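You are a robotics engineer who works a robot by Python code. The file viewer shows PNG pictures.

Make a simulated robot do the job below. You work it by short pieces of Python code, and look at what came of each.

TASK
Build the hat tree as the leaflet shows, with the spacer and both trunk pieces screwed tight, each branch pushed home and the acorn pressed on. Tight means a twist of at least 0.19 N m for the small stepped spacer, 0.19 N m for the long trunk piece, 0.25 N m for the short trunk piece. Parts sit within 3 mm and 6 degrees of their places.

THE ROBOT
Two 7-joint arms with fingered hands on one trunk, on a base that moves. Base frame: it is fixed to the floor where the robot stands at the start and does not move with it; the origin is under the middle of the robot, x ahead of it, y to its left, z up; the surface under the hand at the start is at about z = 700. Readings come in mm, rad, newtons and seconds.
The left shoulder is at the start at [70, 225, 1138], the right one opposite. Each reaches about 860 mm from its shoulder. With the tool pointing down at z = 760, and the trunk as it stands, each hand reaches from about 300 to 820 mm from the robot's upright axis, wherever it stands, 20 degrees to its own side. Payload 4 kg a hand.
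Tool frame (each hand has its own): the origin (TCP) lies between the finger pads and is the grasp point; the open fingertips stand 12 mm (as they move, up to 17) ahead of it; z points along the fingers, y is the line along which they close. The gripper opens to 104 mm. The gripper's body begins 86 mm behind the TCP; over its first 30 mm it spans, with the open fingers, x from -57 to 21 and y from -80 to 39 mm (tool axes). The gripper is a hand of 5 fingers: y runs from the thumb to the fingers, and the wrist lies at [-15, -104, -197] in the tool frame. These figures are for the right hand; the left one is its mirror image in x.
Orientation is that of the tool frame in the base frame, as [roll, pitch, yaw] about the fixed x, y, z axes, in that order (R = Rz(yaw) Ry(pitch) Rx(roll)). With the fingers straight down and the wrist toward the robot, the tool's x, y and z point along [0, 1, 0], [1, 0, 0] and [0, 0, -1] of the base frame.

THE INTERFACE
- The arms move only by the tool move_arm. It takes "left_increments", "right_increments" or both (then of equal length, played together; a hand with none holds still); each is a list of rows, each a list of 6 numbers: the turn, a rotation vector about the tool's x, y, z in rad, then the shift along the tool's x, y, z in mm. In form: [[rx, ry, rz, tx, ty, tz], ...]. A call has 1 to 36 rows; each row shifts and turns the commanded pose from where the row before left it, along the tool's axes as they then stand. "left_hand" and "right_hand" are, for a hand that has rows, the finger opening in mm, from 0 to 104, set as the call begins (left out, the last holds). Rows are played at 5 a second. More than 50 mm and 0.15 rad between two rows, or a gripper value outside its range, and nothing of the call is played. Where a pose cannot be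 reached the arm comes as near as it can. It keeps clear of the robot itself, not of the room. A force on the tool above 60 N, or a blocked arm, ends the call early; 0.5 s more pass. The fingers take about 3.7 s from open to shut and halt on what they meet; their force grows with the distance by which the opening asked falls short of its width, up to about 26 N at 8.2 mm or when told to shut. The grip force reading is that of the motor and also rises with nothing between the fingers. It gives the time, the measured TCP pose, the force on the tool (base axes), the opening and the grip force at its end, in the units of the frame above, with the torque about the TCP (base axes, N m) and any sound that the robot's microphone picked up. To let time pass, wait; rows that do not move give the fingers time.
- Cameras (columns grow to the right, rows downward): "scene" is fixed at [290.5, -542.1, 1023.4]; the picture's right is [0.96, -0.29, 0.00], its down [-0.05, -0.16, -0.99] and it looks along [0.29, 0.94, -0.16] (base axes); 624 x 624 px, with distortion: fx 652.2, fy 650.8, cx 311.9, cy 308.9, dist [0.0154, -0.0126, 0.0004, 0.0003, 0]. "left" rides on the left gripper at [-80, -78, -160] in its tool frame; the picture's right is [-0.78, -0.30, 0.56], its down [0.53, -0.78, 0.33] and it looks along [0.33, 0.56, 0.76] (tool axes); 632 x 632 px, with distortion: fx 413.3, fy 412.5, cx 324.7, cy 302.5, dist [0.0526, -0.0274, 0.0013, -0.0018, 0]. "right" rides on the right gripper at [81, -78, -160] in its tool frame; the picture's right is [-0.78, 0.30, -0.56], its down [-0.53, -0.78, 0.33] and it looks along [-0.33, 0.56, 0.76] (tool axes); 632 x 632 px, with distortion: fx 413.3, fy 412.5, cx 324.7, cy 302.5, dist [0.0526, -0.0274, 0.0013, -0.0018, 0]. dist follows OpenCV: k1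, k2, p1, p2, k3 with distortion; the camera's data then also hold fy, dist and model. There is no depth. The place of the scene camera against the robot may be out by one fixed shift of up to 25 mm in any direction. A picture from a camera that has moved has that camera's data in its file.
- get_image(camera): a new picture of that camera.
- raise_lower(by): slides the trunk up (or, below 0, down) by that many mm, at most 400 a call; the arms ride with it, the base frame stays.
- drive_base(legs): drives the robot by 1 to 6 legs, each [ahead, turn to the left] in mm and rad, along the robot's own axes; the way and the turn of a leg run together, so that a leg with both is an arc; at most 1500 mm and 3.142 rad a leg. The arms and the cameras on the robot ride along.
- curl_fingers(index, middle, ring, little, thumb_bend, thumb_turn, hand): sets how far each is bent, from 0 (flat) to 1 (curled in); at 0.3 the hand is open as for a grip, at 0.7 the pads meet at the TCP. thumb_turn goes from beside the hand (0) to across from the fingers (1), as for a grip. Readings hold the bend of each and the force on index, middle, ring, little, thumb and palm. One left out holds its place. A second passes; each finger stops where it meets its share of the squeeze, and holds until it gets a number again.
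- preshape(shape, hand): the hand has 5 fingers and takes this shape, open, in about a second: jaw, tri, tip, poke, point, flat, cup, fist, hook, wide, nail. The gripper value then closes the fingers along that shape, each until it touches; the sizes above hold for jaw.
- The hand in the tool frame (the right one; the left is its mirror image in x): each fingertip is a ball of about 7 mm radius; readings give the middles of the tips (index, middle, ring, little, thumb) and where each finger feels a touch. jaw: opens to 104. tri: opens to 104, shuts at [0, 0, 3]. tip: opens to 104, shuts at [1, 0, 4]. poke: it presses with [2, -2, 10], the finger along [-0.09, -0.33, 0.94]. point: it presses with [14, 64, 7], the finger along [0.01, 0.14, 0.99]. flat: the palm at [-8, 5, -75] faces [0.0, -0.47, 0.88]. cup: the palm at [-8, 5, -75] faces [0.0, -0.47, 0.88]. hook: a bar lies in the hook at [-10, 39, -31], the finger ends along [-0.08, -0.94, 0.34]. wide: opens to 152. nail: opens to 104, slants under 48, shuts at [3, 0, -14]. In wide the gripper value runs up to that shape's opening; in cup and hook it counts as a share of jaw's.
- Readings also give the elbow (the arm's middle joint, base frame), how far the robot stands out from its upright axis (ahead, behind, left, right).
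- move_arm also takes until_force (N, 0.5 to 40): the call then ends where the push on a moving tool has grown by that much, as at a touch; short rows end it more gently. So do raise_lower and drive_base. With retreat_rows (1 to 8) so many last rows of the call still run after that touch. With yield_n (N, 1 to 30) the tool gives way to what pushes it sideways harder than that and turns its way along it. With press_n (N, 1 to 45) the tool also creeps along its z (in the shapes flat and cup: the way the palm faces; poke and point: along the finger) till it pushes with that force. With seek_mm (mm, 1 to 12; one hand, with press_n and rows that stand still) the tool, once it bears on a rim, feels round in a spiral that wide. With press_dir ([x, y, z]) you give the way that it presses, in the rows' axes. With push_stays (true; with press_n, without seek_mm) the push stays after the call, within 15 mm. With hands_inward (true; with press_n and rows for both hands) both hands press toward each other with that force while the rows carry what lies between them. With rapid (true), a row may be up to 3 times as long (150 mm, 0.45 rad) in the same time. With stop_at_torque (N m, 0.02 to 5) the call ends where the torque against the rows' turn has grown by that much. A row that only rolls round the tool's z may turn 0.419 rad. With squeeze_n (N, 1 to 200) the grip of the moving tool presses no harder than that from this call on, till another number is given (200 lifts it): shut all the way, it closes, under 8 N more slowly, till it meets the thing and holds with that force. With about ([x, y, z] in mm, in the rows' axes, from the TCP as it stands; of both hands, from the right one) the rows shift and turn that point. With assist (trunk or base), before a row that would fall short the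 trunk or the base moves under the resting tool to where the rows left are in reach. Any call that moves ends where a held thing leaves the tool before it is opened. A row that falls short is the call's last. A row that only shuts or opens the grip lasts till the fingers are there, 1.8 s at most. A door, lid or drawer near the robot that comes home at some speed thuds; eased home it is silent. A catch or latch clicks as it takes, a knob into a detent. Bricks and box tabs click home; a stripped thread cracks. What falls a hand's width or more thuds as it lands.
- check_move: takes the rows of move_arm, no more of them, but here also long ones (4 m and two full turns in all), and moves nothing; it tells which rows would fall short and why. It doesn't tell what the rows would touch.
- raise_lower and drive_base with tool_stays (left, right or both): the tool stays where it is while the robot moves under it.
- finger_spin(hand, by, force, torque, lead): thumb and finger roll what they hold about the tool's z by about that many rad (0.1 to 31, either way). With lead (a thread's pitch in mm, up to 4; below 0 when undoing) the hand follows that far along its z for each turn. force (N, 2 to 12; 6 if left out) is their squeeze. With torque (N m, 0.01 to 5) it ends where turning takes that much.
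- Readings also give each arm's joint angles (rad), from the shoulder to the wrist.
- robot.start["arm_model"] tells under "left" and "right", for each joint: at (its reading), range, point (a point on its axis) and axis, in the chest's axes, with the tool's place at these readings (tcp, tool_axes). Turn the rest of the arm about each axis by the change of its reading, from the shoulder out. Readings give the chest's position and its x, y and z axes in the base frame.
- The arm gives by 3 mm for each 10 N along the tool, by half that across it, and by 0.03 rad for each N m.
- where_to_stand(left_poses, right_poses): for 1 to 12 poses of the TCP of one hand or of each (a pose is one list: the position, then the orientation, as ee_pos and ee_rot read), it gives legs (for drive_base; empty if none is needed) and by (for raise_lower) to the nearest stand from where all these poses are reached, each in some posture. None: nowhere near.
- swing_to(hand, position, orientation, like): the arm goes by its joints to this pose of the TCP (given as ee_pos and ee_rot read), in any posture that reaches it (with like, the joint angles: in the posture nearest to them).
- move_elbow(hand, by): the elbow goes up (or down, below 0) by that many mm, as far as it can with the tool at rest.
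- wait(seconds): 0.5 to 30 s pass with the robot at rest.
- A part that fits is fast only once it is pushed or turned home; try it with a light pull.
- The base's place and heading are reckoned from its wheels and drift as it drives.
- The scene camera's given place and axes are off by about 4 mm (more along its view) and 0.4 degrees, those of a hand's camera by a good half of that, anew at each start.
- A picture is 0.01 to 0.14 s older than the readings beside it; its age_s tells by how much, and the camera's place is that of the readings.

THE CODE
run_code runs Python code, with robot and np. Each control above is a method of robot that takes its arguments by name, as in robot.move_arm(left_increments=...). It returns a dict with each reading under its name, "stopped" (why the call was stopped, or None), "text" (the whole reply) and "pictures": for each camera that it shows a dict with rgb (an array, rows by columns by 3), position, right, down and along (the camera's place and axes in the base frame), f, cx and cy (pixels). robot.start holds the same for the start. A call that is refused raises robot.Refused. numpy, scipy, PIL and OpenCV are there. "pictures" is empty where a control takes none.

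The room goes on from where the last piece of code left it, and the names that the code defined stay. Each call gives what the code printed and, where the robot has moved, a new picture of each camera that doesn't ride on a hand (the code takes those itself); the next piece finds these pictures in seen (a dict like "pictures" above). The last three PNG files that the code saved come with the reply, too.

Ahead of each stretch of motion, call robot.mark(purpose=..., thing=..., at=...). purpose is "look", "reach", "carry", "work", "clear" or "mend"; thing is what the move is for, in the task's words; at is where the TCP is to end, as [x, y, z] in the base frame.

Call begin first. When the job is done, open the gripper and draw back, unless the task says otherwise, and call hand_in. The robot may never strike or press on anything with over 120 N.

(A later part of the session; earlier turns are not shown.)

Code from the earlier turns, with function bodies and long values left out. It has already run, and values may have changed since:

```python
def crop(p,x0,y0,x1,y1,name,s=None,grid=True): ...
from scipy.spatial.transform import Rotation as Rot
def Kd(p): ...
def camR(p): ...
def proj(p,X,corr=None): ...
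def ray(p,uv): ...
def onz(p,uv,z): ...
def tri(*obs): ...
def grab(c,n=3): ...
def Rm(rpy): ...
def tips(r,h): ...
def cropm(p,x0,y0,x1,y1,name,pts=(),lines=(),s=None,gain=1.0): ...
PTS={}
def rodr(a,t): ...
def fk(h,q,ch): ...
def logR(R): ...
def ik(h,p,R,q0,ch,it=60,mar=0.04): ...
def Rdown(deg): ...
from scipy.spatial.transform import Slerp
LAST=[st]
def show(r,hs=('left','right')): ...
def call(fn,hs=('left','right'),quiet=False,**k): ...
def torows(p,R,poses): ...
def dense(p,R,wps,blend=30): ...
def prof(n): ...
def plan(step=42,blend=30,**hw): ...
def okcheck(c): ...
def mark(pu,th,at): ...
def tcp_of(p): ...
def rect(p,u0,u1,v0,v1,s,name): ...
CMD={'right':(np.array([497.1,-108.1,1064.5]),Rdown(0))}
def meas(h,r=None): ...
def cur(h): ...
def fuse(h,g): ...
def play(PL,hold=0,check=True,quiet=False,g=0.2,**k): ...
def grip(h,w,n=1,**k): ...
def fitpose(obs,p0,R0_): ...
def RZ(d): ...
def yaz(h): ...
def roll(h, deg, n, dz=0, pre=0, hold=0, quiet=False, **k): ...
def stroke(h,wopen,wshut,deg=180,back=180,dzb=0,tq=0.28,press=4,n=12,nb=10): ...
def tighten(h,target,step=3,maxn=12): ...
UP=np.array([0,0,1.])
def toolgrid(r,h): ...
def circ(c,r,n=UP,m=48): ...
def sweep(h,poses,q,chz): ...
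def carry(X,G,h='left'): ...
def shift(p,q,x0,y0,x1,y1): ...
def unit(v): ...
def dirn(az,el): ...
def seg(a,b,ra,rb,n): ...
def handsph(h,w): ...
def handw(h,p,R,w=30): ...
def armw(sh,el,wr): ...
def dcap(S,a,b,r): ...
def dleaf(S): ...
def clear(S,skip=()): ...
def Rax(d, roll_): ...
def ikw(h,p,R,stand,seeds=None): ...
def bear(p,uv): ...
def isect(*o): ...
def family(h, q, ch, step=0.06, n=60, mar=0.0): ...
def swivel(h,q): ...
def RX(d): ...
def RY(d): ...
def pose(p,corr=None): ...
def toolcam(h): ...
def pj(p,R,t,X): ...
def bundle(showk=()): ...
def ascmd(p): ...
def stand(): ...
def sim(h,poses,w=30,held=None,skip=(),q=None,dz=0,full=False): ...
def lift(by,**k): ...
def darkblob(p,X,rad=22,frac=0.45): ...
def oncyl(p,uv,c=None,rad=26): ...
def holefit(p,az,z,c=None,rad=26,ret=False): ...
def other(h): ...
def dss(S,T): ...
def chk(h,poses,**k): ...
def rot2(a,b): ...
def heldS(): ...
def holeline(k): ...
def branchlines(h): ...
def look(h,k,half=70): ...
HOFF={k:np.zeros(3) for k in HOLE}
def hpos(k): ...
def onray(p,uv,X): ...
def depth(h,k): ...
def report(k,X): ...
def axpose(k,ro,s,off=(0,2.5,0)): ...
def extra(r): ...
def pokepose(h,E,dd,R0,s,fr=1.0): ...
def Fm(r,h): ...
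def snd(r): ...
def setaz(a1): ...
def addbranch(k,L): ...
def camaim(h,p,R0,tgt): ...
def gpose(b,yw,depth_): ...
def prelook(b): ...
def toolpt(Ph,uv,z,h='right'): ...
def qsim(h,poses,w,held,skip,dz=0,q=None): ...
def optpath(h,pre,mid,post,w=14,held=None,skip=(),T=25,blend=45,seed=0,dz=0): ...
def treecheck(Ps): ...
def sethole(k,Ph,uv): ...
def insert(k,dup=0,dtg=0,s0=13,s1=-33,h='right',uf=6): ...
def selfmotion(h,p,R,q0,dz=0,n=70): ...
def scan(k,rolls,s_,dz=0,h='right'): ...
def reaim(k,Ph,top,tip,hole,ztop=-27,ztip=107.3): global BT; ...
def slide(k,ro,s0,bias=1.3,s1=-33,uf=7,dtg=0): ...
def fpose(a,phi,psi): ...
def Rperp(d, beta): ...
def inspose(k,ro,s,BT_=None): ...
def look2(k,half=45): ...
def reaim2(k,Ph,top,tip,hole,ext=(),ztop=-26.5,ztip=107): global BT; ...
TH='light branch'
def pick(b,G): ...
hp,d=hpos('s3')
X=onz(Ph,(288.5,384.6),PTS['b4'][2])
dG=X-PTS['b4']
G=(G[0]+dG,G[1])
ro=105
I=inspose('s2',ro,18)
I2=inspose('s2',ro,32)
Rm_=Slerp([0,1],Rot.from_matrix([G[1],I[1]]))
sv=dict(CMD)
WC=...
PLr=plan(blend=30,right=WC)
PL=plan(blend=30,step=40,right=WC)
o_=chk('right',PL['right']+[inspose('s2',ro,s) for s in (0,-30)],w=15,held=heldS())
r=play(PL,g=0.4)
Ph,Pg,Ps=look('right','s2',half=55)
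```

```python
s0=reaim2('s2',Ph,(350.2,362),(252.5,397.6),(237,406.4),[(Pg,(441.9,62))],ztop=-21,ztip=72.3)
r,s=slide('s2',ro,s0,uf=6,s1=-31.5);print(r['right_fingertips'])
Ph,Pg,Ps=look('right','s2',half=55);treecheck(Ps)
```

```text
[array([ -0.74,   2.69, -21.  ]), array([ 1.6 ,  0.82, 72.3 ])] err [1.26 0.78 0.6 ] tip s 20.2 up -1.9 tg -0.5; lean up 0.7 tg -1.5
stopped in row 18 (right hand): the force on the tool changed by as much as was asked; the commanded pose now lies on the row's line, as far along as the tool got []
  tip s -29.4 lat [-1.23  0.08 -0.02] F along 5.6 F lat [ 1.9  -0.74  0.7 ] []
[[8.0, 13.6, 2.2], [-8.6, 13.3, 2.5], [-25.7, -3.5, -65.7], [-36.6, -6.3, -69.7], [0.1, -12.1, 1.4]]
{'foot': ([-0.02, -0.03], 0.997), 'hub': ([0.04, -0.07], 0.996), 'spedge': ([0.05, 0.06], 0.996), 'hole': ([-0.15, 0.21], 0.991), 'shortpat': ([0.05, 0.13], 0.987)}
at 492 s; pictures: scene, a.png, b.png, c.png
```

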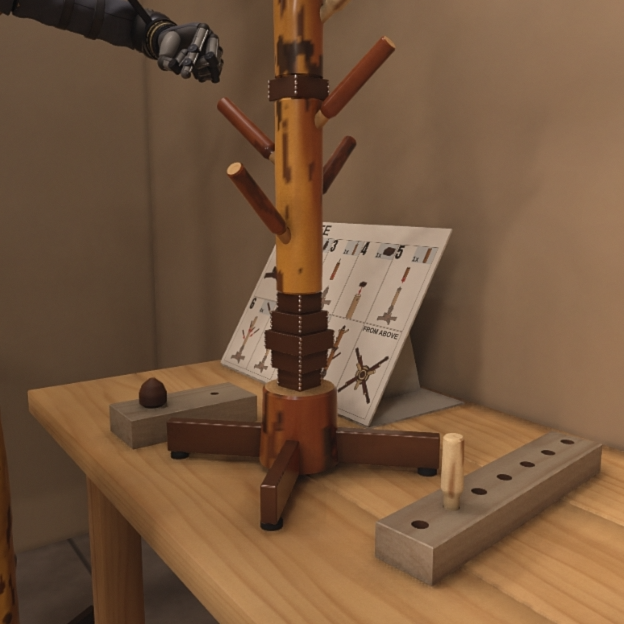

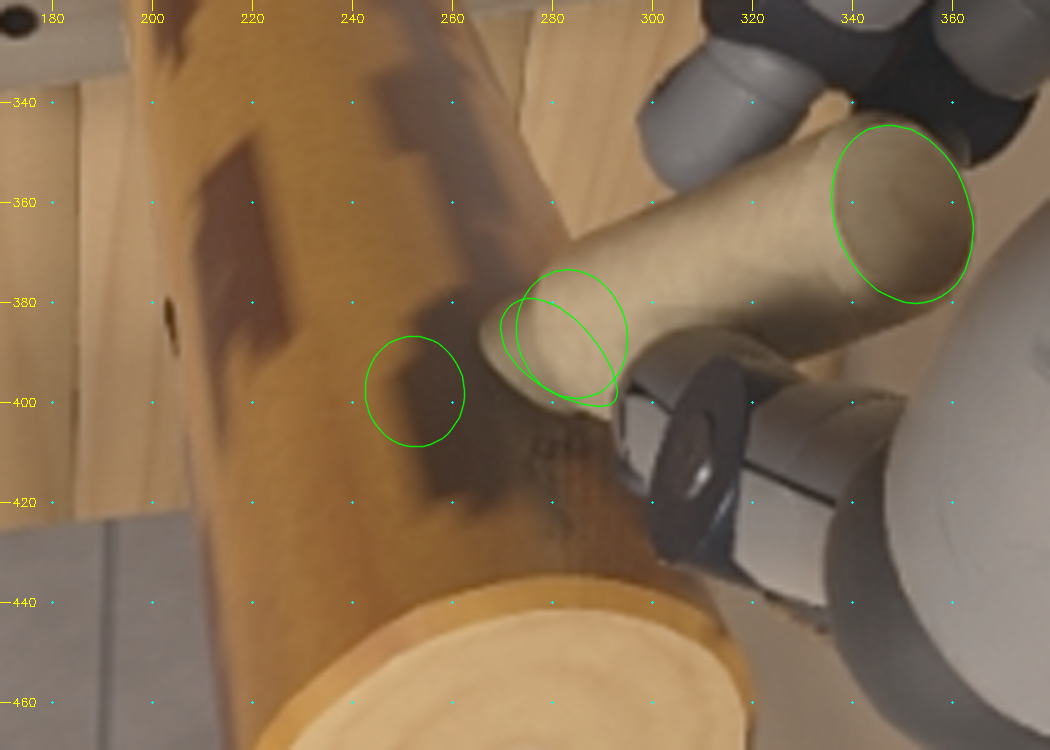

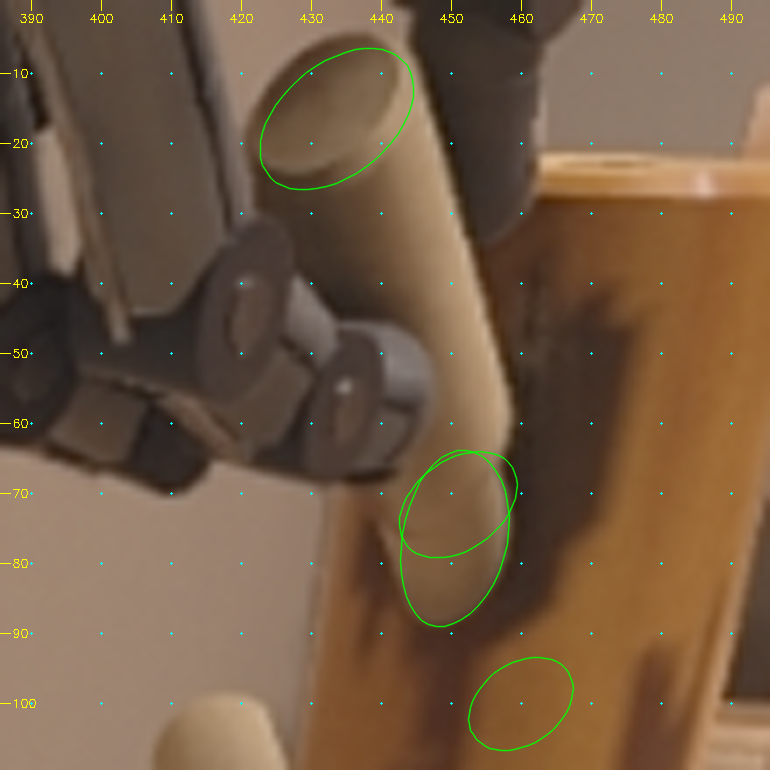

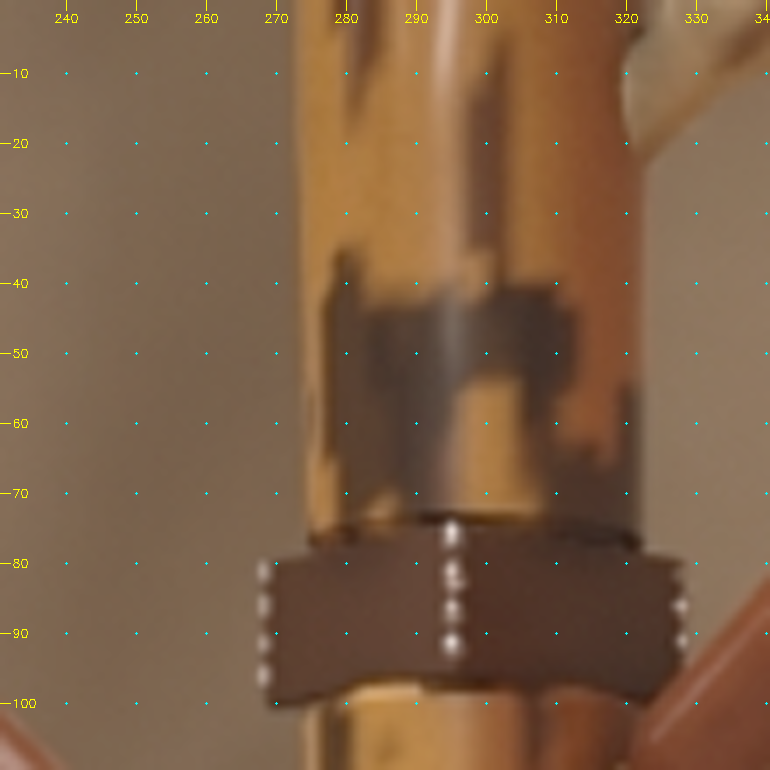

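```python
hp,d=hpos('s2');p,R=cur('right')
mark('clear',TH,p+45*d)
r=play({'right':[(p+2*d,R)]},hold=1,check=False,quiet=True,g=0,right_hand=32);fuse('right',0.5);show(r,('right',))
HOFF['s2']=np.zeros(3);addbranch('s2',66);p,R=cur('right');Sc=grab('scene');treecheck(Sc)
for yw in (30,60,90,120):
    G=gpose('b1',yw,20);Rm_=Slerp([0,1],Rot.from_matrix([R,G[1]]))
    W=[(p+46*d,R),(np.array([570,250,1370.]),Rm_(0.3).as_matrix()),(np.array([660,90,1280.]),Rm_(0.6).as_matrix()),(np.array([630,-30,1050.]),Rm_(0.9).as_matrix()),(G[0]+[0,0,90],G[1]),(G[0]+[0,0,50],G[1])]
    PLr=plan(blend=30,right=W);print(yw);o_=sim('right',PLr['right'][2:]+[G],w=33,skip=('b1',))
```

```text
t 492.5 stopped: None
  right [484.6, 222.5, 1306.9] z [-0.011, -0.736, -0.676] yaz 65.3 F [0.6, 0.0, 1.1] T [-0.01, 0.01, -0.04] open 27.2 grip 0.0 ff [0.0, 0.0, 0.0, 0.0, 0.0, 0.0]
   {"right joints allow a turn about the tool's z of": [0.873, -1.047]}
{'foot': ([-0.02, -0.03], 0.997), 'hub': ([0.05, -0.08], 0.996), 'spedge': ([0.05, 0.02], 0.998), 'hole': ([-0.04, 0.15], 0.991), 'shortpat': ([0.16, 0.18], 0.987)}
30
right 21 rows: err 0.0 margin 0.20 hand (33, 's2') arm (31, 'rsb') held (999, '') elbow [ 417. -296. 1216.] sw 102 [ 0.66  0.64 -1.73  1.25 -0.19 -0.5   1.71]
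60
right 21 rows: err 0.0 margin 0.21 hand (36, 's2') arm (25, 'rsb') held (999, '') elbow [ 423. -300. 1223.] sw 106 [ 0.68  0.66 -1.71  1.12  0.64 -0.05  0.46]
90
right 21 rows: err 0.0 margin 0.22 hand (35, 's2') arm (29, 'rsb') held (999, '') elbow [ 407. -279. 1198.] sw 89 [ 0.58  0.57 -1.33  0.87  2.06 -0.57 -1.62]
120
right 22 rows: err 0.0 margin 0.19 hand (26, 's2') arm (50, 'rsb') held (999, '') elbow [ 428. -204. 1198.] sw 87 [ 0.7   0.36 -1.35  0.46  2.07 -1.02 -2.14]
at 492 s; pictures: scene
```

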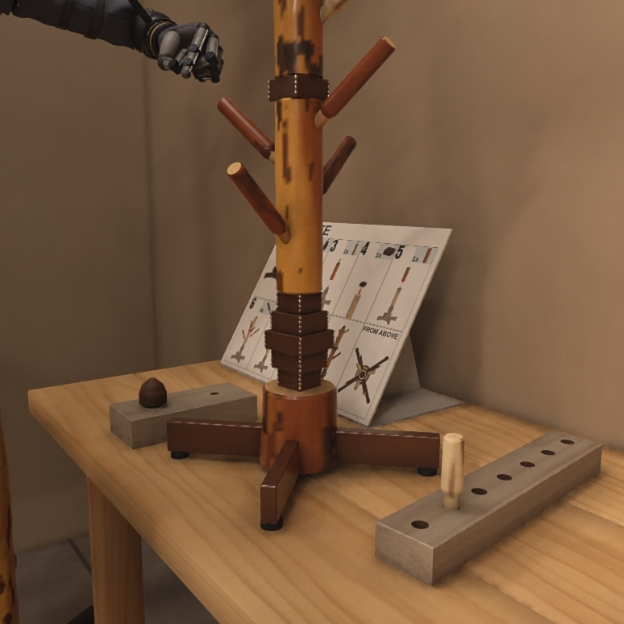

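```python
G=gpose('b1',118,20);Rm_=Slerp([0,1],Rot.from_matrix([R,G[1]]))
W=optpath('right',[(p+44*d,R)],[(np.array([560,250,1375.]),Rm_(0.3).as_matrix()),(np.array([660,90,1250.]),Rm_(0.6).as_matrix()),(np.array([650,-10,1000.]),Rm_(0.9).as_matrix())],[(G[0]+[0,0,80],G[1]),(G[0]+[0,0,48],G[1])],w=33,skip=('b1',),T=30,blend=25)
PL=plan(blend=25,right=W);o_=chk('right',PL['right']+[(G[0]+[0,0,24],G[1]),G],w=33,full=True)
BT=[np.array([0.3,2.4,-20.3]),np.array([0.5,0.3,73.])];ro=105
I=inspose('s1',ro,18);I2=inspose('s1',ro,36);Rm_=Slerp([0,1],Rot.from_matrix([G[1],I[1]]))
sv=dict(CMD);svL=LAST[0];CMD['right']=G;LAST[0]=dict(svL);LAST[0]['right_joint angles']=o_[-1]['q']
try:
    WC=optpath('right',[(G[0]+[0,0,65],G[1])],[(np.array([620,-20,1050.]),Rm_(0.05).as_matrix()),(np.array([540,0,1270.]),Rm_(0.3).as_matrix()),(np.array([420,60,1310.]),Rm_(0.7).as_matrix())],[I2,I],w=15,held=heldS(),skip=('b1',),T=30,blend=28)
    PLr=plan(blend=28,right=WC);o2=sim('right',PLr['right']+[inspose('s1',ro,s) for s in (0,-30)],w=15,held=heldS(),skip=('b1',),full=True)
finally:
    CMD.update(sv);LAST[0]=svL
```

```text
opt 694 1736 1515 [array([ 556.,  270., 1360.]), array([ 616.,  190., 1220.]), array([615.,  19., 958.])]
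[ 485.43  235.53 1318.04] e0 m0.21 (3, 's2') (161, 's2') (999, '') [ 464.   -0. 1524.] [ 1.86 -0.19 -1.67  1.1   1.73 -1.77  0.25]
[ 495.98  254.66 1336.72] e0 m0.15 (15, 's2') (178, 's2') (999, '') [ 450.   14. 1535.] [ 1.9  -0.25 -1.69  0.96  1.76 -1.76  0.17]
[ 531.    265.11 1351.34] e0 m0.19 (42, 's2') (189, 'tree') (999, '') [ 455.    6. 1537.] [ 1.9  -0.22 -1.65  0.88  1.74 -1.69  0.07]
[ 560.27  262.4  1346.03] e0 m0.27 (59, 's2') (189, 'tree') (999, '') [ 473.  -17. 1529.] [ 1.87 -0.13 -1.62  0.9   1.73 -1.6   0.02]
[ 575.73  243.91 1313.91] e0 m0.40 (65, 's2') (174, 'tree') (999, '') [ 498.  -54. 1507.] [ 1.79  0.   -1.61  1.02  1.74 -1.5  -0.01]
[ 590.27  224.38 1280.02] e0 m0.52 (73, 'tree') (161, 'tree') (999, '') [ 515.  -89. 1480.] [ 1.71  0.12 -1.58  1.1   1.75 -1.41 -0.07]
[ 604.8   204.84 1246.12] e0 m0.62 (63, 's3') (153, 'tree') (999, '') [ 525. -120. 1451.] [ 1.61  0.22 -1.56  1.13  1.78 -1.34 -0.17]
[ 614.78  184.29 1211.89] e0 m0.69 (59, 's3') (153, 'tree') (999, '') [ 529. -144. 1422.] [ 1.53  0.29 -1.53  1.13  1.81 -1.29 -0.31]
[ 615.71  161.73 1177.  ] e0 m0.74 (60, 's3') (147, 's3') (999, '') [ 528. -164. 1397.] [ 1.45  0.35 -1.51  1.14  1.85 -1.27 -0.46]
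[ 615.64  138.94 1142.03] e0 m0.74 (58, 'h4') (136, 's3') (999, '') [ 525. -178. 1374.] [ 1.37  0.39 -1.5   1.12  1.88 -1.27 -0.63]
[ 615.56  116.16 1107.07] e0 m0.72 (61, 'h4') (134, 's3') (999, '') [ 520. -188. 1352.] [ 1.29  0.41 -1.48  1.07  1.92 -1.28 -0.81]
[ 615.49   93.37 1072.1 ] e0 m0.69 (59, 'h4') (142, 's3') (999, '') [ 514. -191. 1332.] [ 1.22  0.42 -1.46  0.98  1.96 -1.32 -1.01]
[ 615.42   70.59 1037.13] e0 m0.63 (60, 'h4') (146, 'h4') (999, '') [ 507. -187. 1313.] [ 1.16  0.4  -1.45  0.86  1.99 -1.37 -1.22]
[ 615.34   47.8  1002.16] e0 m0.55 (79, 'h4') (144, 'h4') (999, '') [ 500. -172. 1296.] [ 1.11  0.34 -1.44  0.67  2.02 -1.45 -1.44]
[614.32  25.15 967.33] e0 m0.33 (109, 'h4') (138, 'h4') (999, '') [ 489. -138. 1281.] [ 1.07  0.23 -1.44  0.37  2.03 -1.55 -1.71]
[603.63   3.89 933.9 ] e0 m0.55 (119, 'tree') (158, 'h4') (999, '') [ 483. -186. 1265.] [ 0.99  0.37 -1.43  0.58  2.02 -1.41 -1.72]
[587.73 -16.62 901.22] e0 m0.82 (89, 'b1') (104, 'rsb') (999, '') [ 468. -245. 1254.] [ 0.89  0.53 -1.42  0.86  1.99 -1.18 -1.7 ]
[572.97 -35.65 867.88] e0 m0.89 (55, 'b1') (69, 'rsb') (999, '') [ 448. -281. 1242.] [ 0.79  0.63 -1.41  0.99  1.97 -0.99 -1.74]
[568.11 -41.92 841.43] e0 m0.89 (30, 'b1') (70, 'rsb') (999, '') [ 439. -279. 1230.] [ 0.74  0.61 -1.39  0.95  1.98 -0.93 -1.82]
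[568.11 -41.92 828.91] e0 m0.84 (19, 'b1') (80, 'rsb') (999, '') [ 436. -269. 1223.] [ 0.72  0.57 -1.38  0.88  1.99 -0.93 -1.86]
[568.11 -41.92 804.91] e0 m0.69 (6, 'b1') (104, 'rsb') (999, '') [ 432. -246. 1209.] [ 0.7   0.49 -1.36  0.72  2.02 -0.95 -1.96]
[568.11 -41.92 780.91] e0 m0.46 (6, 'b1') (139, 'rsb') (999, '') [ 426. -211. 1197.] [ 0.69  0.38 -1.33  0.5   2.05 -0.99 -2.1 ]
right 22 rows: err 0.0 margin 0.15 hand (3, 's2') arm (69, 'rsb') held (999, '') elbow [ 426. -211. 1197.] sw 86 [ 0.69  0.38 -1.33  0.5   2.05 -0.99 -2.1 ]
  other arm 181
   every row is in reach
opt 592 1806 1207 [array([596., -75., 992.]), array([ 537.,  -26., 1199.]), array([ 408.,   45., 1337.])]
[568.11 -41.92 797.2 ] e0 m0.62 (123, 'leg334') (114, 'rsb') (131, 'leg334') [ 430. -236. 1205.] [ 0.7   0.46 -1.35  0.66  2.03 -0.96 -2.  ]
[568.46 -42.32 829.69] e0 m0.84 (127, 'spacer') (80, 'rsb') (136, 'leg334') [ 437. -269. 1223.] [ 0.73  0.57 -1.39  0.88  1.99 -0.94 -1.86]
[572.75 -47.35 869.44] e0 m0.91 (139, 'spacer') (65, 'rsb') (152, 'leg334') [ 450. -285. 1247.] [ 0.81  0.64 -1.43  1.01  1.95 -1.   -1.73]
[580.23 -56.14 908.47] e0 m0.87 (156, 'tree') (69, 'rsb') (180, 'leg334') [ 465. -286. 1269.] [ 0.9   0.66 -1.47  1.05  1.93 -1.13 -1.65]
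[587.79 -65.01 947.49] e0 m0.73 (153, 'h4') (81, 'rsb') (213, 'spacer') [ 478. -282. 1289.] [ 0.99  0.67 -1.5   1.06  1.92 -1.28 -1.59]
[593.05 -71.64 986.39] e0 m0.59 (132, 'h4') (94, 'rsb') (200, 'h4') [ 489. -278. 1307.] [ 1.07  0.67 -1.52  1.08  1.91 -1.41 -1.55]
[ 587.19  -67.43 1024.77] e0 m0.53 (103, 'h4') (92, 'rs') (171, 'h4') [ 493. -286. 1326.] [ 1.14  0.7  -1.53  1.21  1.89 -1.47 -1.51]
[ 576.25  -58.28 1062.91] e0 m0.50 (72, 'h4') (82, 'rs') (142, 'h4') [ 496. -296. 1345.] [ 1.2   0.74 -1.53  1.37  1.87 -1.51 -1.49]
[ 565.32  -49.12 1101.05] e0 m0.45 (51, 'h4') (76, 'rs') (118, 'h4') [ 498. -301. 1362.] [ 1.27  0.76 -1.52  1.51  1.86 -1.56 -1.47]
[ 554.38  -39.96 1139.19] e0 m0.40 (54, 'h4') (74, 'rs') (104, 'h4') [ 502. -302. 1378.] [ 1.33  0.77 -1.5   1.62  1.86 -1.61 -1.46]
[ 543.25  -30.74 1177.19] e0 m0.34 (66, 'h4') (74, 'rs') (102, 'h4') [ 505. -300. 1394.] [ 1.4   0.77 -1.48  1.71  1.88 -1.66 -1.46]
[ 525.47  -19.28 1210.67] e0 m0.32 (82, 's3') (75, 'rs') (97, 'h4') [ 508. -297. 1409.] [ 1.45  0.76 -1.45  1.83  1.88 -1.69 -1.44]
[ 499.98   -5.23 1238.91] e0 m0.31 (80, 'tree') (78, 'rs') (90, 'h4') [ 511. -291. 1423.] [ 1.51  0.74 -1.42  1.96  1.88 -1.69 -1.39]
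[ 473.9     9.02 1266.74] e0 m0.31 (86, 'tree') (87, 'rs') (90, 'h4') [ 516. -279. 1438.] [ 1.56  0.7  -1.39  2.07  1.89 -1.7  -1.33]
[ 447.83   23.27 1294.58] e0 m0.31 (94, 'tree') (102, 'rs') (105, 's3') [ 520. -261. 1457.] [ 1.63  0.64 -1.35  2.16  1.91 -1.7  -1.28]
[ 422.03   37.88 1321.74] e0 m0.29 (106, 'tree') (122, 'rs') (92, 'tree') [ 523. -238. 1478.] [ 1.7   0.57 -1.3   2.22  1.94 -1.7  -1.23]
[ 404.35   62.65 1330.01] e0 m0.25 (95, 'tree') (147, 'rs') (67, 'tree') [ 525. -211. 1490.] [ 1.73  0.49 -1.29  2.26  1.88 -1.67 -1.19]
[ 395.93   98.05 1317.68] e0 m0.22 (72, 'tree') (173, 'rs') (34, 'tree') [ 527. -183. 1488.] [ 1.72  0.4  -1.33  2.29  1.72 -1.6  -1.15]
[ 395.57  120.01 1306.13] e0 m0.22 (57, 'tree') (188, 'rs') (18, 'tree') [ 528. -168. 1482.] [ 1.7   0.36 -1.37  2.29  1.61 -1.56 -1.13]
[ 402.7   124.73 1298.34] e0 m0.24 (47, 'tree') (187, 'rs') (9, 'tree') [ 528. -169. 1476.] [ 1.69  0.36 -1.39  2.27  1.58 -1.55 -1.16]
[ 414.64  130.77 1286.29] e0 m0.27 (33, 'tree') (185, 'rs') (-4, 'tree') [ 529. -171. 1467.] [ 1.66  0.37 -1.42  2.25  1.54 -1.53 -1.2 ]
[ 434.54  140.82 1266.22] e0 m0.32 (11, 'tree') (158, 'tree') (-27, 'tree') [ 530. -173. 1453.] [ 1.62  0.38 -1.47  2.19  1.47 -1.5  -1.26]
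right 22 rows: err 0.0 margin 0.22 hand (11, 'tree') arm (65, 'rsb') held (-27, 'tree') elbow [ 530. -173. 1453.] sw 89 [ 1.62  0.38 -1.47  2.19  1.47 -1.5  -1.26]
at 492 s; pictures: scene
```

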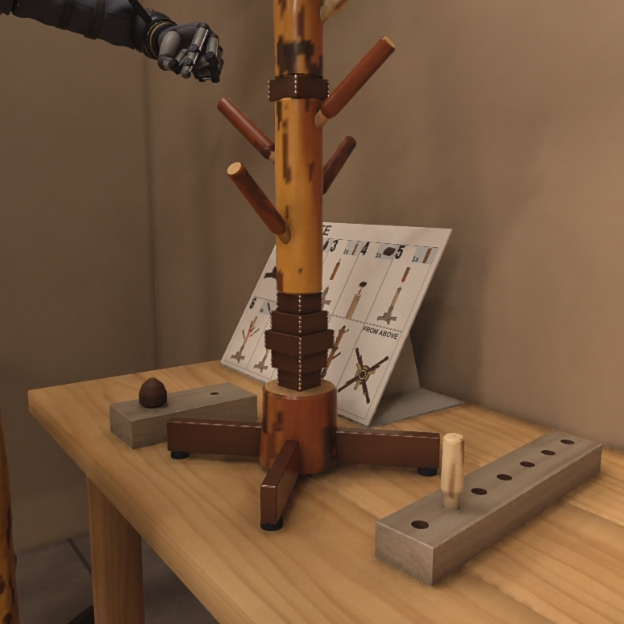

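```python
mark('reach',TH,G[0])
r=play(PL,g=0.5);print(r['right_elbow'],r['right_joint angles'],r['chest position'])
Ph,Ps=prelook('b1');treecheck(Ps);Pg=grab('left');hp,d=hpos('s2');cropm(Pg,380,0,520,140,'c.png',[],[circ(hp+65*d,7,d),holeline('s2')],gain=1.3,s=6)
```

```text
t 497.0 stopped: None
  right [568.1, -41.0, 830.6] z [-0.001, 0.005, -1.0] yaz 117.9 F [0.4, 0.4, 0.7] T [-0.03, -0.02, 0.01] open 29.6 grip 0.1 ff [0.0, 0.0, 0.0, 0.1, 0.0, 0.0]
   {"right joints allow a turn about the tool's z of": [0.698, -1.047]}
   meas-cmd [-0.01  0.92  1.69] [ 0.26  0.07 -0.12]
[428.5, -270.9, 1215.6] [0.684, 0.565, -1.279, 0.881, 1.902, -0.97, -1.843] [59.9, 9.7, 1437.3]
[289.85 384.89]
[452.95 435.42]
{'foot': ([-0.01, -0.03], 0.997), 'hub': ([-0.03, -0.05], 0.998), 'spedge': ([0.05, 0.03], 0.998), 'hole': ([-0.03, 0.1], 0.978), 'shortpat': ([-0.0, 0.26], 0.974)}
at 497 s; pictures: scene, a.png, b.png, c.png
```

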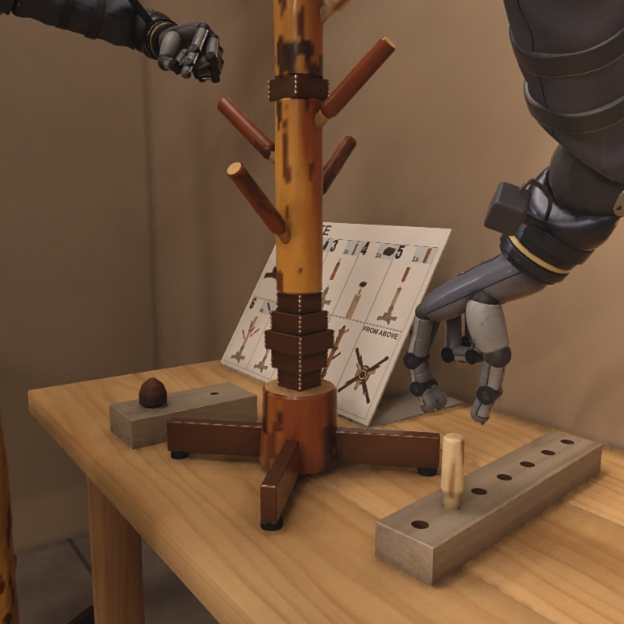

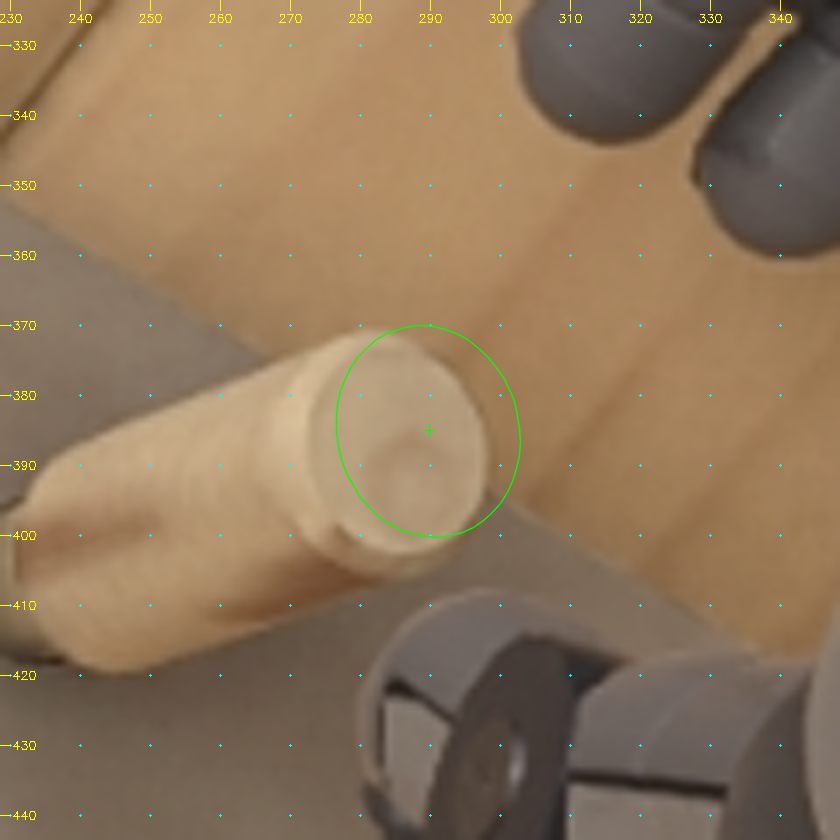

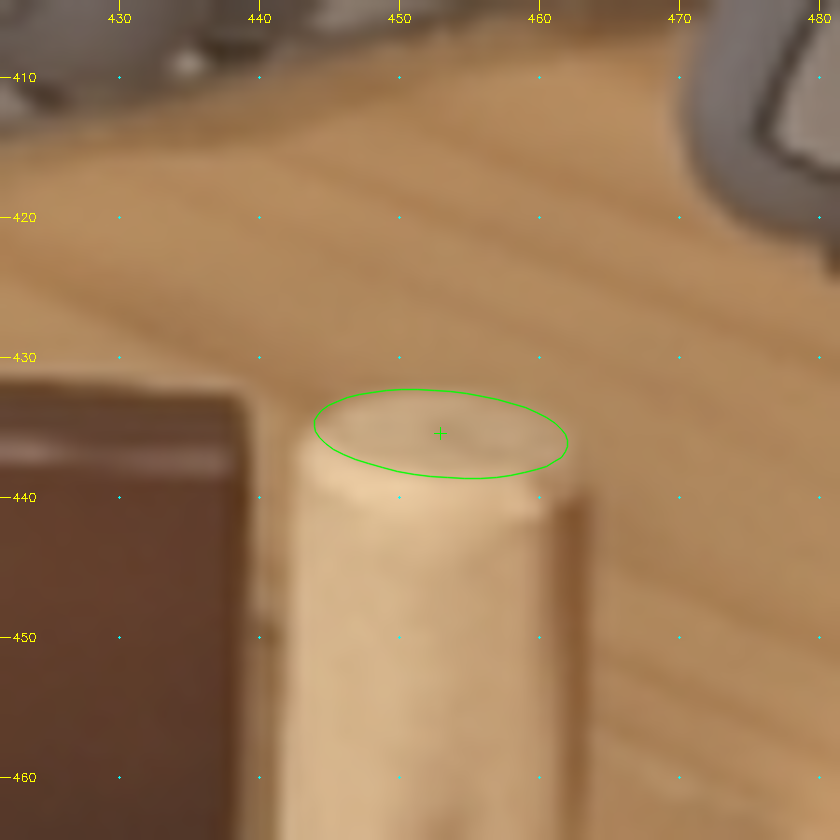

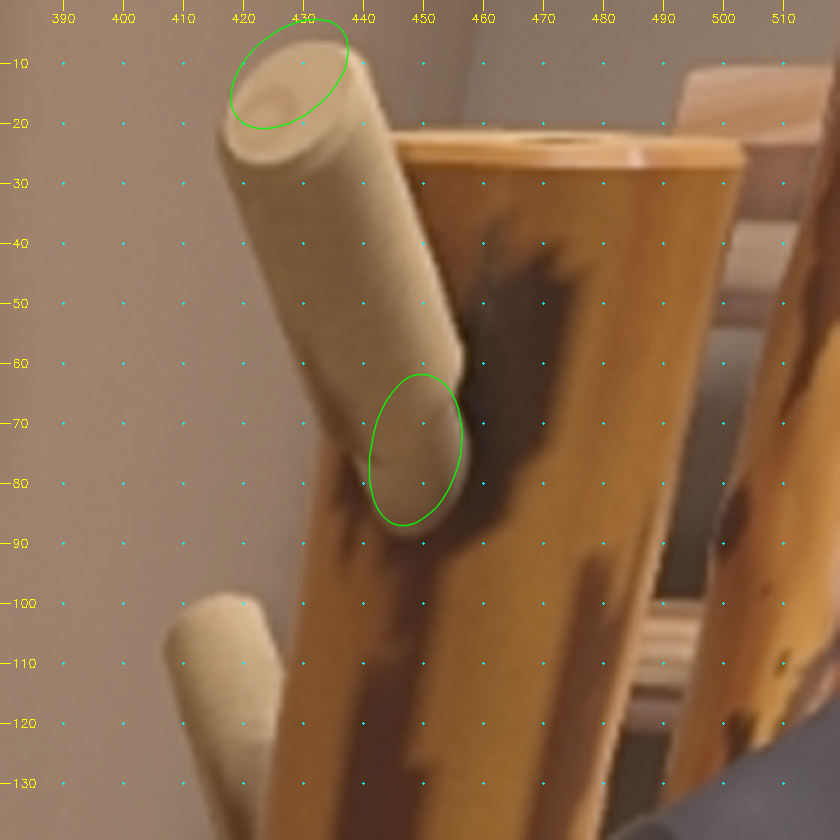

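```python
X=onz(Ph,(285.8,387.8),PTS['b1'][2]-1.3);dG=X-PTS['b1'];print(dG);G=(G[0]+dG,G[1])
pick('b1',G);p,R=cur('right');WC[0]=(p+[0,0,65],R)
PL=plan(blend=28,step=40,right=WC);o_=chk('right',PL['right']+[inspose('s1',ro,s) for s in (0,-30)],w=15,held=heldS())
assert min(x['arm'][0] for x in o_)>45
mark('carry',TH,I[0])
r=play(PL,g=0.4);print(r['right_elbow'],r['right_fingertips'],r['right_joint angles'],r['chest position'])
Ph,Pg,Ps=look('right','s1',half=55);treecheck(Ps)
```

```text
[ 0.04 -2.18 -1.3 ]
t 498.3 stopped: None
  right [570.0, -44.7, 779.6] z [-0.001, 0.005, -1.0] yaz 118.0 F [-0.3, 0.0, 0.5] T [-0.01, -0.01, 0.0] open 29.6 grip 0.0 ff [0.0, 0.0, 0.0, 0.0, 0.0, 0.1]
   {"right joints allow a turn about the tool's z of": [0.873, -0.175]}
   meas-cmd [ 1.84 -0.61 -0.01] [ 0.26  0.07 -0.01]
t 500.1 stopped: None
  right [569.9, -44.8, 779.5] z [-0.001, 0.005, -1.0] yaz 118.0 F [-0.3, 0.7, -0.8] T [0.03, 0.0, 0.0] open 13.4 grip 12.1 ff [6.7, 4.8, 0.0, 0.0, 9.7, 0.0]
   {'left_mean force': [-0.07, 0.13, -0.1], 'right_mean force': [-0.32, 0.27, 0.04], 'right_touch': [[6.6, 11.2, 3.9], [-6.1, 8.9, 4.7], None, None, [-0.1, -6.6, 2.4]], "right joints allow a turn about the tool's z of": [0.873, -0.175]}
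   meas-cmd [ 1.37 -0.59 -0.11] [ 0.21  0.06 -0.  ]
[[9.0, 15.0, 4.1], [-10.4, 11.8, 3.2], [-23.8, -7.1, -63.0], [-35.7, -7.1, -68.1], [0.1, -12.2, 2.2]]
right 23 rows: err 0.0 margin 0.22 hand (11, 'tree') arm (65, 'rsb') held (-27, 'tree') elbow [ 531. -173. 1450.] sw 88 [ 1.6   0.38 -1.46  2.19  1.46 -1.51 -1.27]
  other arm 234
   every row is in reach
t 504.9 stopped: None
  right [403.2, 126.8, 1299.7] z [0.647, 0.334, -0.685] yaz -174.4 F [0.3, 0.2, 0.4] T [0.01, 0.02, -0.01] open 13.4 grip 12.1 ff [8.2, 6.9, 0.0, 0.0, 10.6, 0.0]
   {'right_touch': [[6.8, 9.5, 4.3], [-5.7, 8.8, 6.2], None, None, [-0.2, -7.4, 1.5]], "right joints allow a turn about the tool's z of": [0.873, -1.92]}
   meas-cmd [0.5  2.07 1.36] [-0.12  0.    0.  ]
[526.5, -164.0, 1466.2] [[9.0, 15.0, 4.1], [-9.6, 12.3, 3.7], [-25.7, -5.1, -65.4], [-37.1, -6.3, -71.0], [0.1, -12.2, 2.2]] [1.646, 0.349, -1.356, 2.267, 1.564, -1.59, -1.161] [60.4, 10.4, 1435.2]
{'foot': ([-0.05, 0.02], 0.997), 'hub': ([-0.02, -0.09], 0.997), 'spedge': ([0.04, 0.02], 0.998), 'hole': ([-0.02, 0.21], 0.995), 'shortpat': ([0.1, -0.02], 0.985)}
at 505 s; pictures: scene, a.png, b.png, c.png
```

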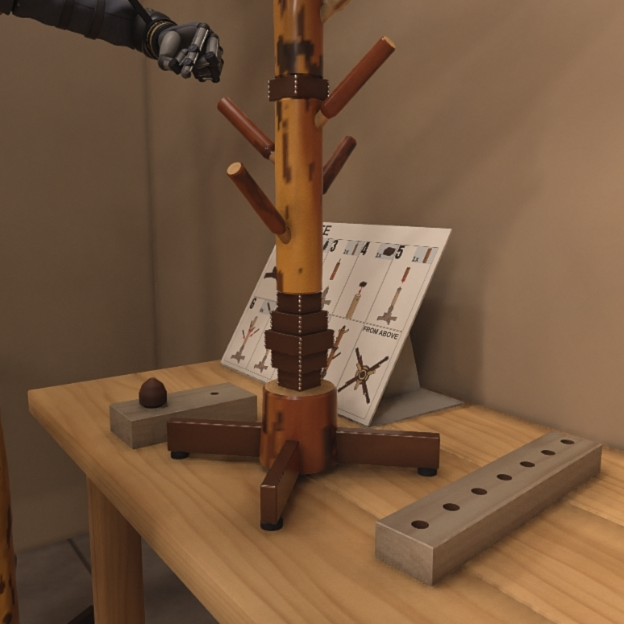

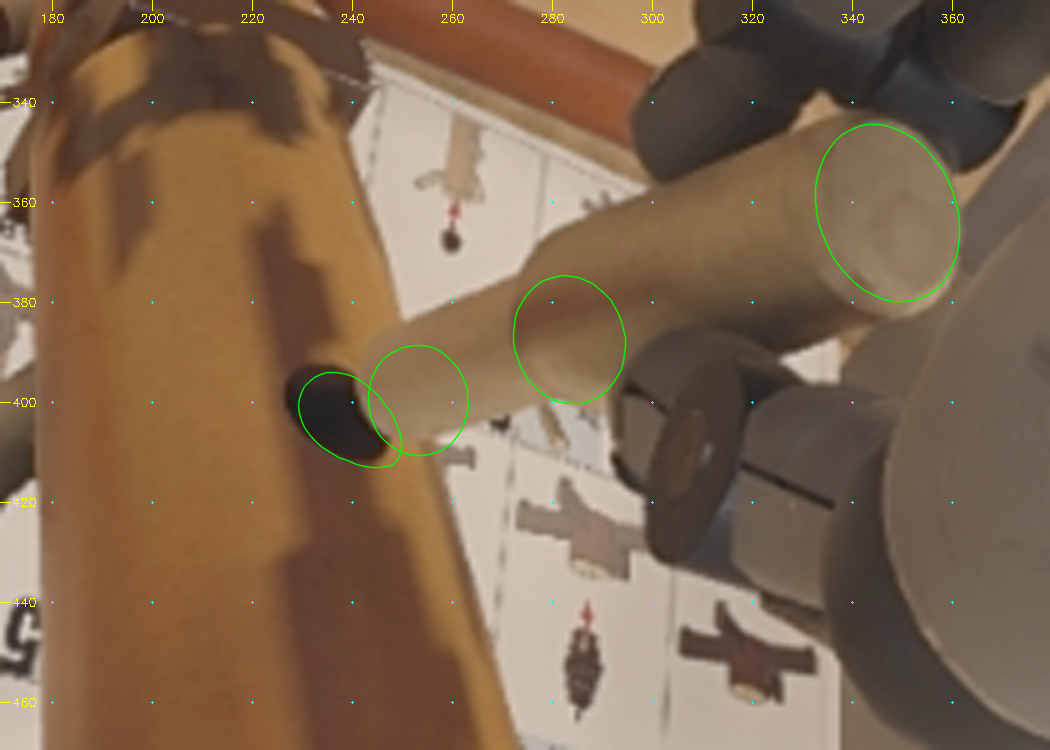

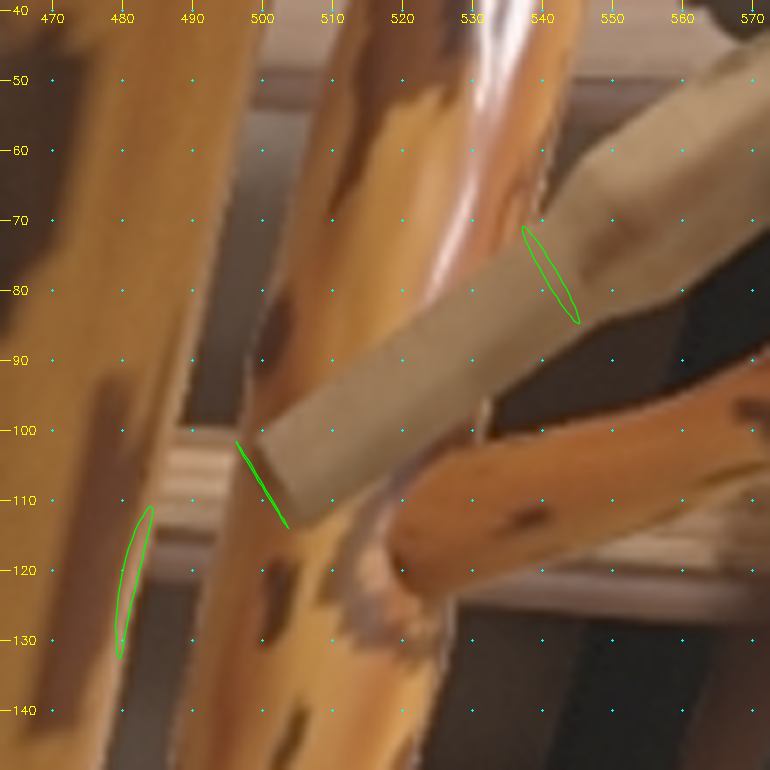

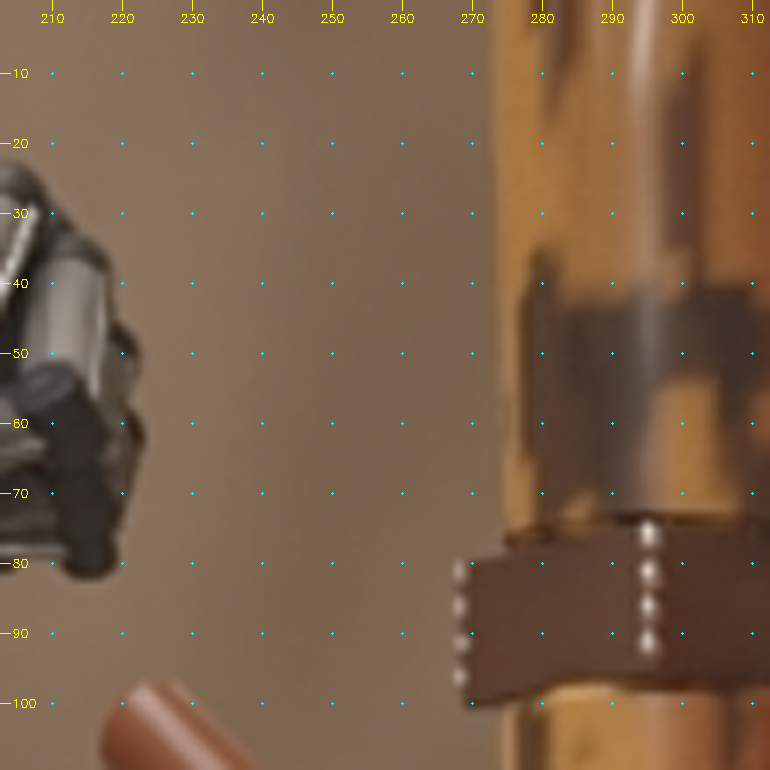

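```python
s0=reaim2('s1',Ph,(347.5,361.5),(251.7,397.5),(237,401.8),[(Pg,(501.6,107))],ztop=-20.3,ztip=73)
r,s=slide('s1',ro,s0,uf=7,s1=-31.5,bias=1.6);print(r['right_fingertips'])
Ph,Pg,Ps=look('right','s1',half=55);treecheck(Ps)
```

```text
[array([  0.21,   2.58, -20.3 ]), array([ 1.84,  0.88, 73.  ])] err [-1.19  1.17  1.38] tip s 19.3 up 0.5 tg -1.0; lean up 0.5 tg -0.8
stopped in row 11 (right hand): the force on the tool changed by as much as was asked; the commanded pose now lies on the row's line, as far along as the tool got []
  tip s -9.3 lat [-0.81  0.71 -0.45] F along -0.3 F lat [-0.08  0.31  0.08] []
[[8.9, 12.8, 2.7], [-8.7, 10.7, 3.4], [-25.7, -5.1, -65.4], [-37.1, -6.3, -71.0], [1.0, -12.6, 3.2]]
{'foot': ([-0.0, 0.02], 0.998), 'hub': ([-0.03, -0.09], 0.996), 'spedge': ([0.04, 0.04], 0.996), 'hole': ([0.08, 0.17], 0.995), 'shortpat': ([0.19, 0.07], 0.986)}
at 508 s; pictures: scene, a.png, b.png, c.png
```

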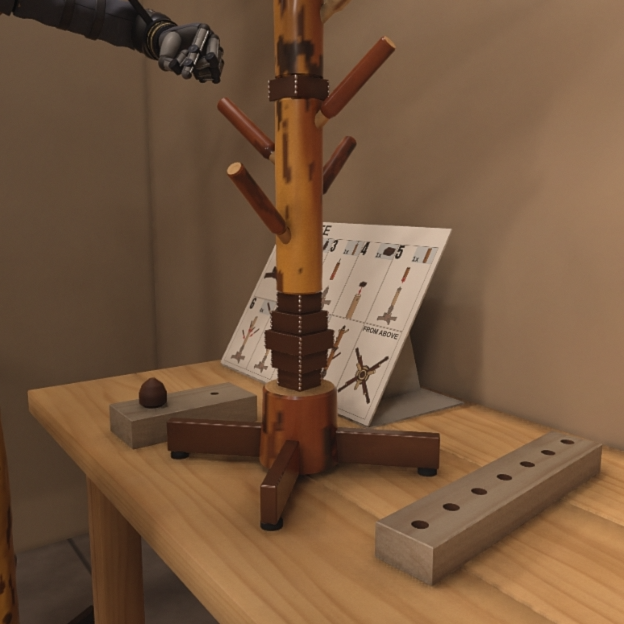

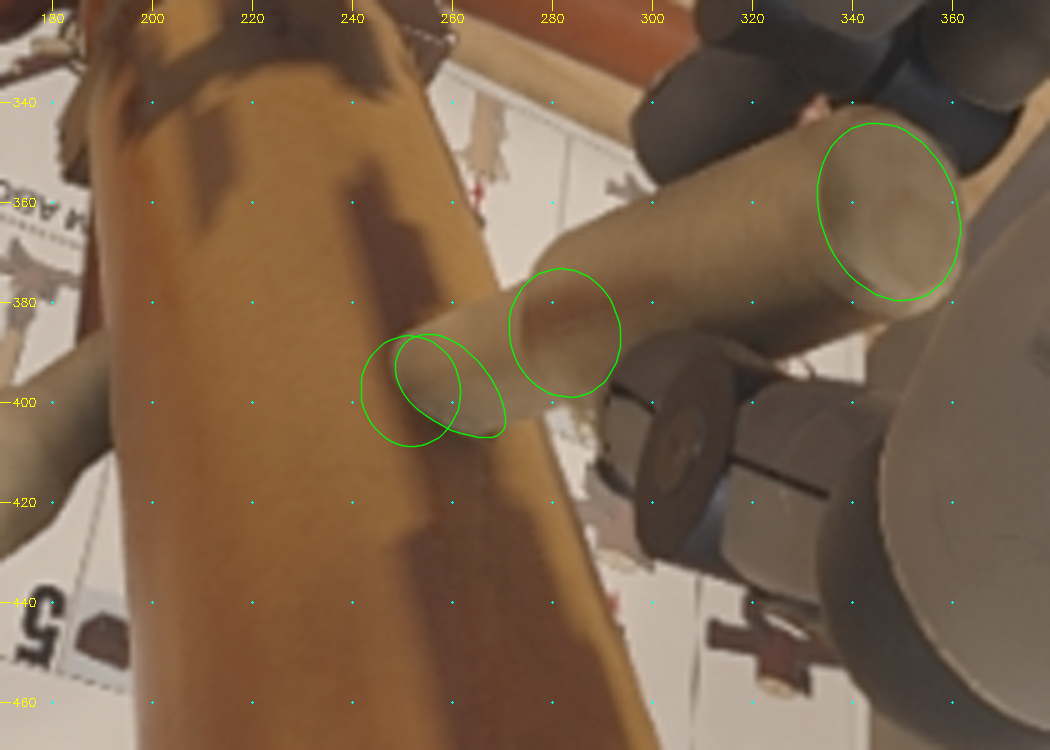

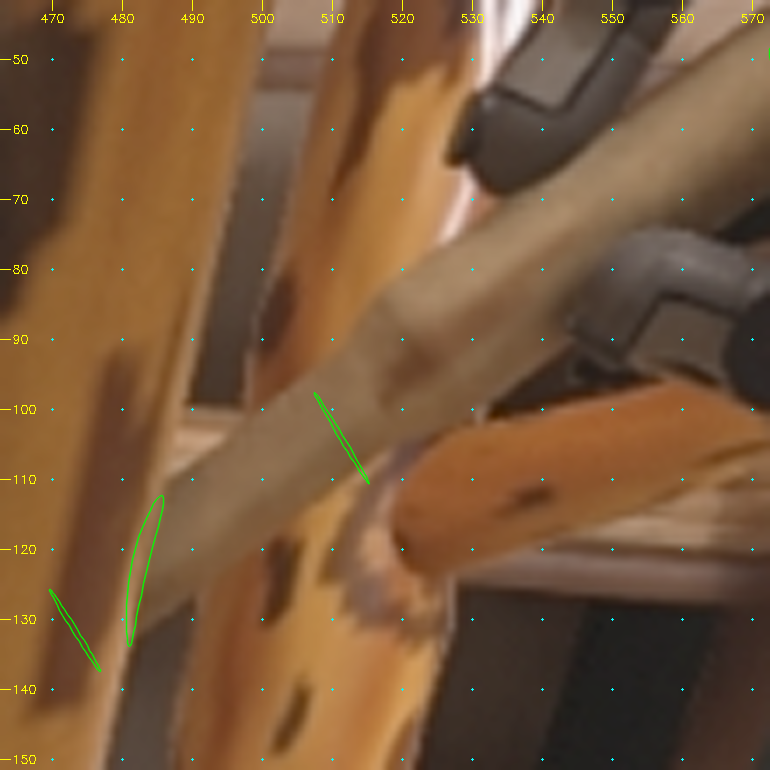

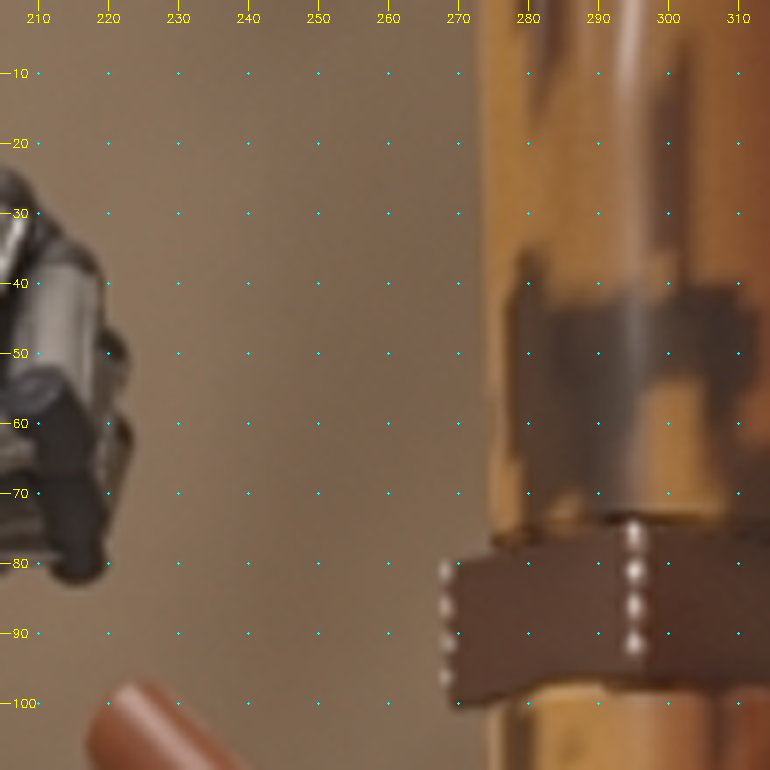

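```python
hp,d=hpos('s1');tg=unit(np.cross(UP,d));up=np.cross(d,tg);p,R=cur('right');print(r['right_opening'],r['right_finger forces'])
r=play({'right':[(p+0.8*d+2.0*up,R)]+[(p+2.0*up*min(1,(24-s)/10)-s*d,R) for s in (1,3.5,6,9,12,15,18,20.5,22.5)]},hold=2,check=False,quiet=True,g=0,until_force=6);print(r['stopped'],snd(r));s=depth('right','s1');print(r['right_opening'],r['right_fingertips'])
Ph,Pg,Ps=look('right','s1',half=55);treecheck(Ps)
```

```text
12.1 [7.8, 3.2, 0.1, 0.1, 8.8, 0.0]
None []
  tip s -31.1 lat [-0.51  0.71 -0.15] F along 1.2 F lat [-0.89  1.27 -0.25] []
13.0 [[9.6, 13.2, 4.4], [-8.1, 12.2, 3.2], [-25.7, -5.1, -65.4], [-37.1, -6.3, -71.0], [0.2, -13.5, 1.8]]
{'foot': ([-0.0, -0.02], 0.998), 'hub': ([-0.02, -0.09], 0.996), 'spedge': ([0.08, -0.04], 0.996), 'hole': ([0.25, 0.11], 0.995), 'shortpat': ([0.47, 0.02], 0.986)}
at 510 s; pictures: scene, a.png, b.png, c.png
```

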